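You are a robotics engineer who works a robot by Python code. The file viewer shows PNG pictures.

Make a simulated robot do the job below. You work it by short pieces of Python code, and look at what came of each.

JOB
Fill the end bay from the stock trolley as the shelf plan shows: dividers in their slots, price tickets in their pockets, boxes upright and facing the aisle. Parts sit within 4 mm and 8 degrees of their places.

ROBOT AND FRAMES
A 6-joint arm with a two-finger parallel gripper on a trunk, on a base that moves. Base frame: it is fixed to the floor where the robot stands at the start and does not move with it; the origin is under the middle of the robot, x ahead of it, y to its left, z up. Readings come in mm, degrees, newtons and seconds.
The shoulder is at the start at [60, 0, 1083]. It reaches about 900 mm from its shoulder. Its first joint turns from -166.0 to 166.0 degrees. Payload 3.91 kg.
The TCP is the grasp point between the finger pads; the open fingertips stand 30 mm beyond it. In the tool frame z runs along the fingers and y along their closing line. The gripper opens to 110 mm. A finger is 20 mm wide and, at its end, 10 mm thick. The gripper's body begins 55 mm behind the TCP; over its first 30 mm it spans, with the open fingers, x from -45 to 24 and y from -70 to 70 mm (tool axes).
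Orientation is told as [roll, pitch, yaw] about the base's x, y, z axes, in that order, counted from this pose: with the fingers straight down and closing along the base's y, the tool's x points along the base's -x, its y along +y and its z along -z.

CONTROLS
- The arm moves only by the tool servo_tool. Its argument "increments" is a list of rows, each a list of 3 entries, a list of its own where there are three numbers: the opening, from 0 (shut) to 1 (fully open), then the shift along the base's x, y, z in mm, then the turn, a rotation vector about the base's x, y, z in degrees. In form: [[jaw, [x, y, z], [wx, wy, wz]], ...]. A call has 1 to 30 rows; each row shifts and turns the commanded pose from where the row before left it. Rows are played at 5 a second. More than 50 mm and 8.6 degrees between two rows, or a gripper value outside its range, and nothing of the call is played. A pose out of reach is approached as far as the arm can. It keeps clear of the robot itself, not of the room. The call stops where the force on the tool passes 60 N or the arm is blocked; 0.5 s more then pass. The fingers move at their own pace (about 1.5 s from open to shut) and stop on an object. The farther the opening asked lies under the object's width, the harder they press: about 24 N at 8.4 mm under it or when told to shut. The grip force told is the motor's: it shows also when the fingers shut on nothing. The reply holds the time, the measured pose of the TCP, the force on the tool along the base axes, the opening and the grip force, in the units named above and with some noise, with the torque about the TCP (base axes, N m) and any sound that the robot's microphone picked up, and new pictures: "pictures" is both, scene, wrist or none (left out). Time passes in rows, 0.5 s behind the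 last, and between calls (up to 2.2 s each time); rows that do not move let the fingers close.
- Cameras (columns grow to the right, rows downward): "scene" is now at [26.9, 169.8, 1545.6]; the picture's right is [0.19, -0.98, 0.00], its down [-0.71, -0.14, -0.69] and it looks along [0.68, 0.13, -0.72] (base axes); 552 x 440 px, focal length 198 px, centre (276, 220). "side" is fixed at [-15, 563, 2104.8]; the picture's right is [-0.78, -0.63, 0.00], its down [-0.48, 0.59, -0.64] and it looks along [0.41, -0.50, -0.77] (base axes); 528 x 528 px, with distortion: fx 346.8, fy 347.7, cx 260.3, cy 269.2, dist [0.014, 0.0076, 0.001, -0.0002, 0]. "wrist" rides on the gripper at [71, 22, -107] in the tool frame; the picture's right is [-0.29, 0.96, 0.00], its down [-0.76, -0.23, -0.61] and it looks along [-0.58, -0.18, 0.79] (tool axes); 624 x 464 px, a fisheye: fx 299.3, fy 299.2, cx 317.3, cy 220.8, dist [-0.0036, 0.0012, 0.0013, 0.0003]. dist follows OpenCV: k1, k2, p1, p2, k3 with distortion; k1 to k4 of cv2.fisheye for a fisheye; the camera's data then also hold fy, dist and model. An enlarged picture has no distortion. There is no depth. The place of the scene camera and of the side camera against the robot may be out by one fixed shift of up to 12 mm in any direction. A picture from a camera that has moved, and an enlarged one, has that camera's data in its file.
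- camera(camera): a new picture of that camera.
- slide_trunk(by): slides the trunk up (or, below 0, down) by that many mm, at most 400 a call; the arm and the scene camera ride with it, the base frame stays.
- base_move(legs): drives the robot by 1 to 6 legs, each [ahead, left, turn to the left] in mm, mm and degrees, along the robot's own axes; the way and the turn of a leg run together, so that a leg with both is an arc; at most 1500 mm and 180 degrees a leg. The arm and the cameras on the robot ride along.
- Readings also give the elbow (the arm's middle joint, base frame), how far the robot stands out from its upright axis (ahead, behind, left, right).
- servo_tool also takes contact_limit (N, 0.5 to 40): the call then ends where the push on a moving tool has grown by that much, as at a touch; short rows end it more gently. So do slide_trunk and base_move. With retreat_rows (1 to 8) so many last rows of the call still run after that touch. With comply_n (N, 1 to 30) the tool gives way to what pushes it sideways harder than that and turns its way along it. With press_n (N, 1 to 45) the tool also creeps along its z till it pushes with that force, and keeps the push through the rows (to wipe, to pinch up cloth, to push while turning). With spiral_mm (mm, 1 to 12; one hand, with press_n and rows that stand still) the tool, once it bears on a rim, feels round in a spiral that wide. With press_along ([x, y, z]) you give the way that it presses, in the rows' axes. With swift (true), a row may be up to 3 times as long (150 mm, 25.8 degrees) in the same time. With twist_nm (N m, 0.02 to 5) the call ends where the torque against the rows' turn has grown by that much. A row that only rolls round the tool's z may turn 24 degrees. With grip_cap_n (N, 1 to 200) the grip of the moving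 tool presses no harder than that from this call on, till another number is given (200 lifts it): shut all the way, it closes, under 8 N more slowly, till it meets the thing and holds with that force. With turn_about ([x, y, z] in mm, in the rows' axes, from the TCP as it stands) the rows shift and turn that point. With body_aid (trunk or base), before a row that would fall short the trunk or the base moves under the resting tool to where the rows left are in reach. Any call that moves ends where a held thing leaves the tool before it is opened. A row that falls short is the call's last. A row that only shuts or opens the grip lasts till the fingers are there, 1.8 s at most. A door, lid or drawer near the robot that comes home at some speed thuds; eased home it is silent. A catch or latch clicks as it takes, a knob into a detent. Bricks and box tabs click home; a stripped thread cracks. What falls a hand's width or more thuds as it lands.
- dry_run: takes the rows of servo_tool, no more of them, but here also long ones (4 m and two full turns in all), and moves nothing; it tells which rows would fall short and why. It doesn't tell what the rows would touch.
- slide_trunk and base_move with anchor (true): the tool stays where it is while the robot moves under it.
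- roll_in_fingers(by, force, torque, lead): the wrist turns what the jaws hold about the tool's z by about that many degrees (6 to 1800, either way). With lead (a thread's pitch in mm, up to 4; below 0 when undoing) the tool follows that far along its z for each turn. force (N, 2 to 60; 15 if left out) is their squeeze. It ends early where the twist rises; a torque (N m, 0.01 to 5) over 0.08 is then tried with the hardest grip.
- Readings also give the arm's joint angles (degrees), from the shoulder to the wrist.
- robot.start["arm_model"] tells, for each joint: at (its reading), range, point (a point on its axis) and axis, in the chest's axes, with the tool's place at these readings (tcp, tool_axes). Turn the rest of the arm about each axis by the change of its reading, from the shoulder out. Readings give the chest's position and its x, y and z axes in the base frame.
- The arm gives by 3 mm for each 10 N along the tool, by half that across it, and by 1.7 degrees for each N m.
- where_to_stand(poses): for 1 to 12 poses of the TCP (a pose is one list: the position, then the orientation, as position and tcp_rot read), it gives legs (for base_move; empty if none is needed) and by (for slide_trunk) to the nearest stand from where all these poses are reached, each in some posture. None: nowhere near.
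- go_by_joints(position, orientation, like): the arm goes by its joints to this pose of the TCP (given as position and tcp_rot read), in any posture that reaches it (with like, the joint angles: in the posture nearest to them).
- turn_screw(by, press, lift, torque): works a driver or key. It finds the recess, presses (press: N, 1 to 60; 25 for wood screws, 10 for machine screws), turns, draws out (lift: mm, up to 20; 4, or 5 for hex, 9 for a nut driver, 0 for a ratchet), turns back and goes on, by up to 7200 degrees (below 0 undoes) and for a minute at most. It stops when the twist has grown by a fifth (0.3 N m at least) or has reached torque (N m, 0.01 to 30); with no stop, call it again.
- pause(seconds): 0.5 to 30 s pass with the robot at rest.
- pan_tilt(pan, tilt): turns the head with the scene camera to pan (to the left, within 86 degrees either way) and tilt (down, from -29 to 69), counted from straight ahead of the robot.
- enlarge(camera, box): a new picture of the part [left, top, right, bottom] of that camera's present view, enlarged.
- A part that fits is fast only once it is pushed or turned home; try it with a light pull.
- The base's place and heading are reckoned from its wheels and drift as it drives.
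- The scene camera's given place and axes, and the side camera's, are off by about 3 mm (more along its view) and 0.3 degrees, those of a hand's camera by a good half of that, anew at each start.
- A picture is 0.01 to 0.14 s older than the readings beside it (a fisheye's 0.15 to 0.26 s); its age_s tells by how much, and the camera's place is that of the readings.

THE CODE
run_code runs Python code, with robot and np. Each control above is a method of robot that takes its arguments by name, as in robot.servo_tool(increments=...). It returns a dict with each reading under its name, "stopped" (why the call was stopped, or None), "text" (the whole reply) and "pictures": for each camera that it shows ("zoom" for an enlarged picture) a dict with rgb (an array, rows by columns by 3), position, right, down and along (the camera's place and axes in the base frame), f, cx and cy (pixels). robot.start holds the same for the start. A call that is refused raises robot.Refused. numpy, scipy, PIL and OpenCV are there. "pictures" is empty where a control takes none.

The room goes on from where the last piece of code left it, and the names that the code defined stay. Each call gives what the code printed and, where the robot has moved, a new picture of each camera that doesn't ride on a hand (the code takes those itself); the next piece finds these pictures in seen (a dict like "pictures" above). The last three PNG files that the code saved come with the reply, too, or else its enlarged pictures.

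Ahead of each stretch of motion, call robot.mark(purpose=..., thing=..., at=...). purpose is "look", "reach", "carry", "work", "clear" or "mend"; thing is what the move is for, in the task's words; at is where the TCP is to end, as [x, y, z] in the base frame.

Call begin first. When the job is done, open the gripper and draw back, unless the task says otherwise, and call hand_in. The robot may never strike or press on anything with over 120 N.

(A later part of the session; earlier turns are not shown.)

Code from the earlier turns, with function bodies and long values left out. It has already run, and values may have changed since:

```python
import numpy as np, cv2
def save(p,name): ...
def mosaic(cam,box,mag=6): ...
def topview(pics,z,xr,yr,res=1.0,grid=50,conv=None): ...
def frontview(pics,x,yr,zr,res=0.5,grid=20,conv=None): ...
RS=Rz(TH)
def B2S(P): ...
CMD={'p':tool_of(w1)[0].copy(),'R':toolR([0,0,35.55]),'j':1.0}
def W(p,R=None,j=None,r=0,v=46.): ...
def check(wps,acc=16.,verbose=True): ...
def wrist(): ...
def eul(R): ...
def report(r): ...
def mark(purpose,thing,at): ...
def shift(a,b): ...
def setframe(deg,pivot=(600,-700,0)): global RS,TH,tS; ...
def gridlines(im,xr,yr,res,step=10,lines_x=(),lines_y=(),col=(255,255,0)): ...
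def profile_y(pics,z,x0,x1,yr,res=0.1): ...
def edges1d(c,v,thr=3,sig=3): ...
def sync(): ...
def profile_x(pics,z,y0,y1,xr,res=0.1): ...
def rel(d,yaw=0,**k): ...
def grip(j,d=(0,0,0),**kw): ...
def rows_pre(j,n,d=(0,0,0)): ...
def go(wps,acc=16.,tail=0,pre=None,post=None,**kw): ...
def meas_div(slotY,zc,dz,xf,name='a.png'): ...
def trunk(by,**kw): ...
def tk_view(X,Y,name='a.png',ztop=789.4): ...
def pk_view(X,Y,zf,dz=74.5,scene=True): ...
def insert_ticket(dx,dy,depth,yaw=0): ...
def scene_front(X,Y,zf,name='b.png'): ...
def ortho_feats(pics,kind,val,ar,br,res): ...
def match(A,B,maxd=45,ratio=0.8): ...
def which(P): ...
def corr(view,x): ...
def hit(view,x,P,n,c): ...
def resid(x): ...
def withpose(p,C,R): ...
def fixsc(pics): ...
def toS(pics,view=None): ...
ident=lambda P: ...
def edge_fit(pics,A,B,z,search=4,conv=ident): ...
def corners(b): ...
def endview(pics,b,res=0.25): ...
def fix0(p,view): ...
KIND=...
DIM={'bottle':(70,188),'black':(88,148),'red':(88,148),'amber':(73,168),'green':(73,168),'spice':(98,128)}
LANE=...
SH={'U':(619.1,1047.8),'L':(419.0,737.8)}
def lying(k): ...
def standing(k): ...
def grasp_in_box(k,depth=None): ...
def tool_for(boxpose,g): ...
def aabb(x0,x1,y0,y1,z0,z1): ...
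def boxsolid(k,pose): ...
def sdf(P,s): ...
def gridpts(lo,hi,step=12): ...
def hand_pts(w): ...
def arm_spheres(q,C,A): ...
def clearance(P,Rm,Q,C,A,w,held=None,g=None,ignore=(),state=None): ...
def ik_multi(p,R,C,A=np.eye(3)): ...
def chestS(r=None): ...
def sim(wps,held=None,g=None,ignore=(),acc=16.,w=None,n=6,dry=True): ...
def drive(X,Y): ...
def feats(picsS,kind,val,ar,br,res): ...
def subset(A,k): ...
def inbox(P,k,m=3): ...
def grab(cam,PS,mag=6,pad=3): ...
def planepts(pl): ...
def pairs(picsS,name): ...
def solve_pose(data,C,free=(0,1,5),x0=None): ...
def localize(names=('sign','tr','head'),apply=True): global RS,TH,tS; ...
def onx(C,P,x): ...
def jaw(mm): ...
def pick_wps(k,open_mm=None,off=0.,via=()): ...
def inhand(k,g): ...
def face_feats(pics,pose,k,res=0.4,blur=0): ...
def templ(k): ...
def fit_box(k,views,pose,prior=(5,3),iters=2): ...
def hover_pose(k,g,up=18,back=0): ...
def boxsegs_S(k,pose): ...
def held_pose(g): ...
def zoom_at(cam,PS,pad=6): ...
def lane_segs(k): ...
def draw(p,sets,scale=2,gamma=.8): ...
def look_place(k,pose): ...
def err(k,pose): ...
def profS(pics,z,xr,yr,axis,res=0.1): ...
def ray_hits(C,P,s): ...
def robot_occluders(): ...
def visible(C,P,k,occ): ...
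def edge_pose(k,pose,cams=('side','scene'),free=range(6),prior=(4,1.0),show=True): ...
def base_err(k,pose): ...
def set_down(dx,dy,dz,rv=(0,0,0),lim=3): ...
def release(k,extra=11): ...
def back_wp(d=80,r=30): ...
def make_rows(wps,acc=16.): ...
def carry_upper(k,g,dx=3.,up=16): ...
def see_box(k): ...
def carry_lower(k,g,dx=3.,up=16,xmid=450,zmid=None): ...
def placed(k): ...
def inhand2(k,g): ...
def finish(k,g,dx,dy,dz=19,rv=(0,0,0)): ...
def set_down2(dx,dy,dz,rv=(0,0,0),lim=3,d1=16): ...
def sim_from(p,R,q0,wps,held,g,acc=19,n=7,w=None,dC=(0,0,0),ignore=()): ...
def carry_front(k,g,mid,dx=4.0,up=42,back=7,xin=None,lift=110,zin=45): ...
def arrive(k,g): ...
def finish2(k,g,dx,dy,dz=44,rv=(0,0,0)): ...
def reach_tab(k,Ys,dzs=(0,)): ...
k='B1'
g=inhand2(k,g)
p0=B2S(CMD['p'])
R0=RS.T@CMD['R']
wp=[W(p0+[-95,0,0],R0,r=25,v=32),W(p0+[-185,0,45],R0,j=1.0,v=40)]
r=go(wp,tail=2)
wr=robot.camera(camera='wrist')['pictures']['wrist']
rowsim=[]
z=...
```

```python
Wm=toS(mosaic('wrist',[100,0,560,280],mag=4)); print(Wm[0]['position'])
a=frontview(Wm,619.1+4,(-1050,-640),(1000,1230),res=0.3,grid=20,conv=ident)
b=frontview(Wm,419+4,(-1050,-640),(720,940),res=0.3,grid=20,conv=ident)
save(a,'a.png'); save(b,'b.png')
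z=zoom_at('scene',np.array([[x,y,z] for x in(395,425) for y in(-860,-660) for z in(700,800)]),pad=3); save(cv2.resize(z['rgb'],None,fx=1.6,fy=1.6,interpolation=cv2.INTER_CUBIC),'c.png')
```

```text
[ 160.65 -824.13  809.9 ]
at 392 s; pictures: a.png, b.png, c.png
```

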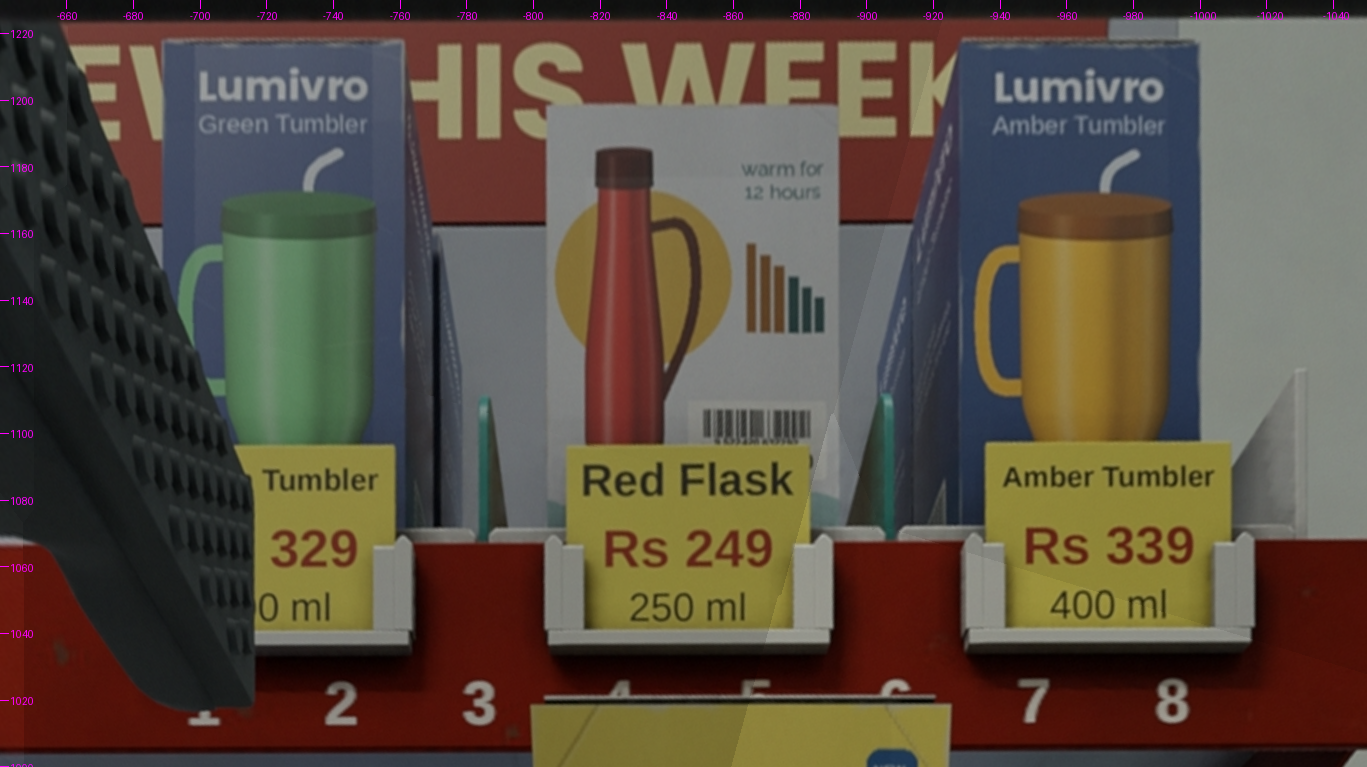

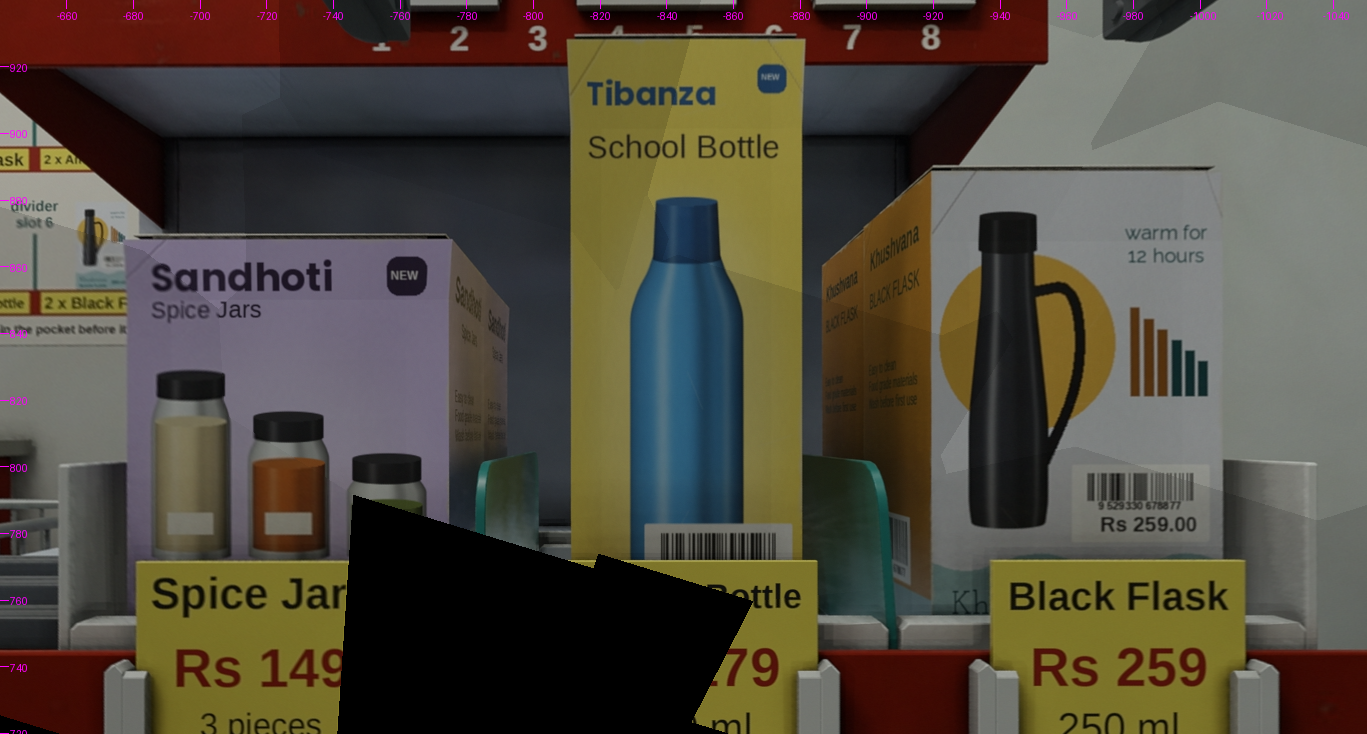

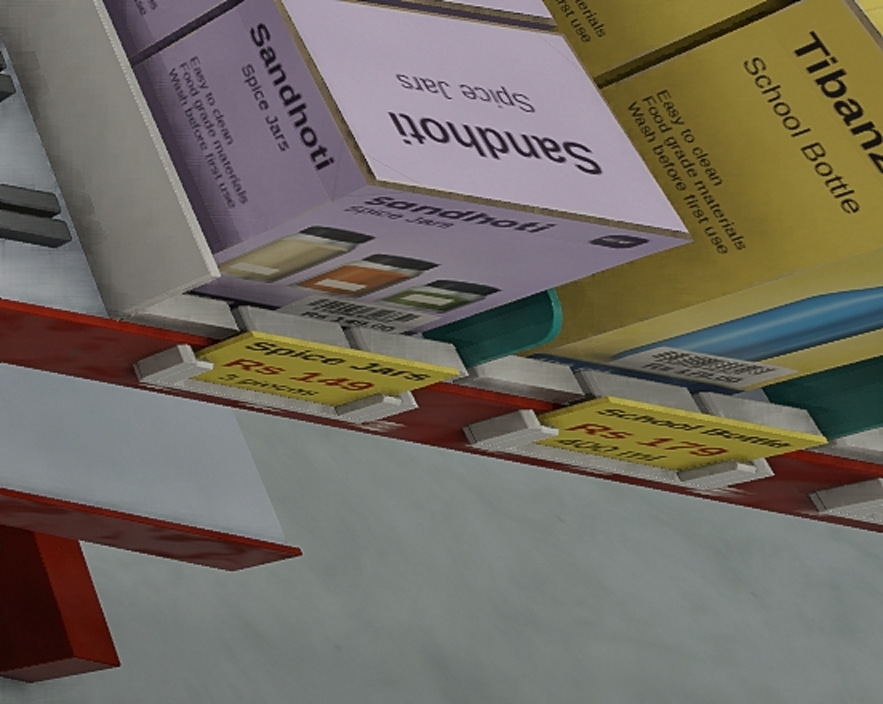

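Request:
hand_in()

```text
Handed in.
```

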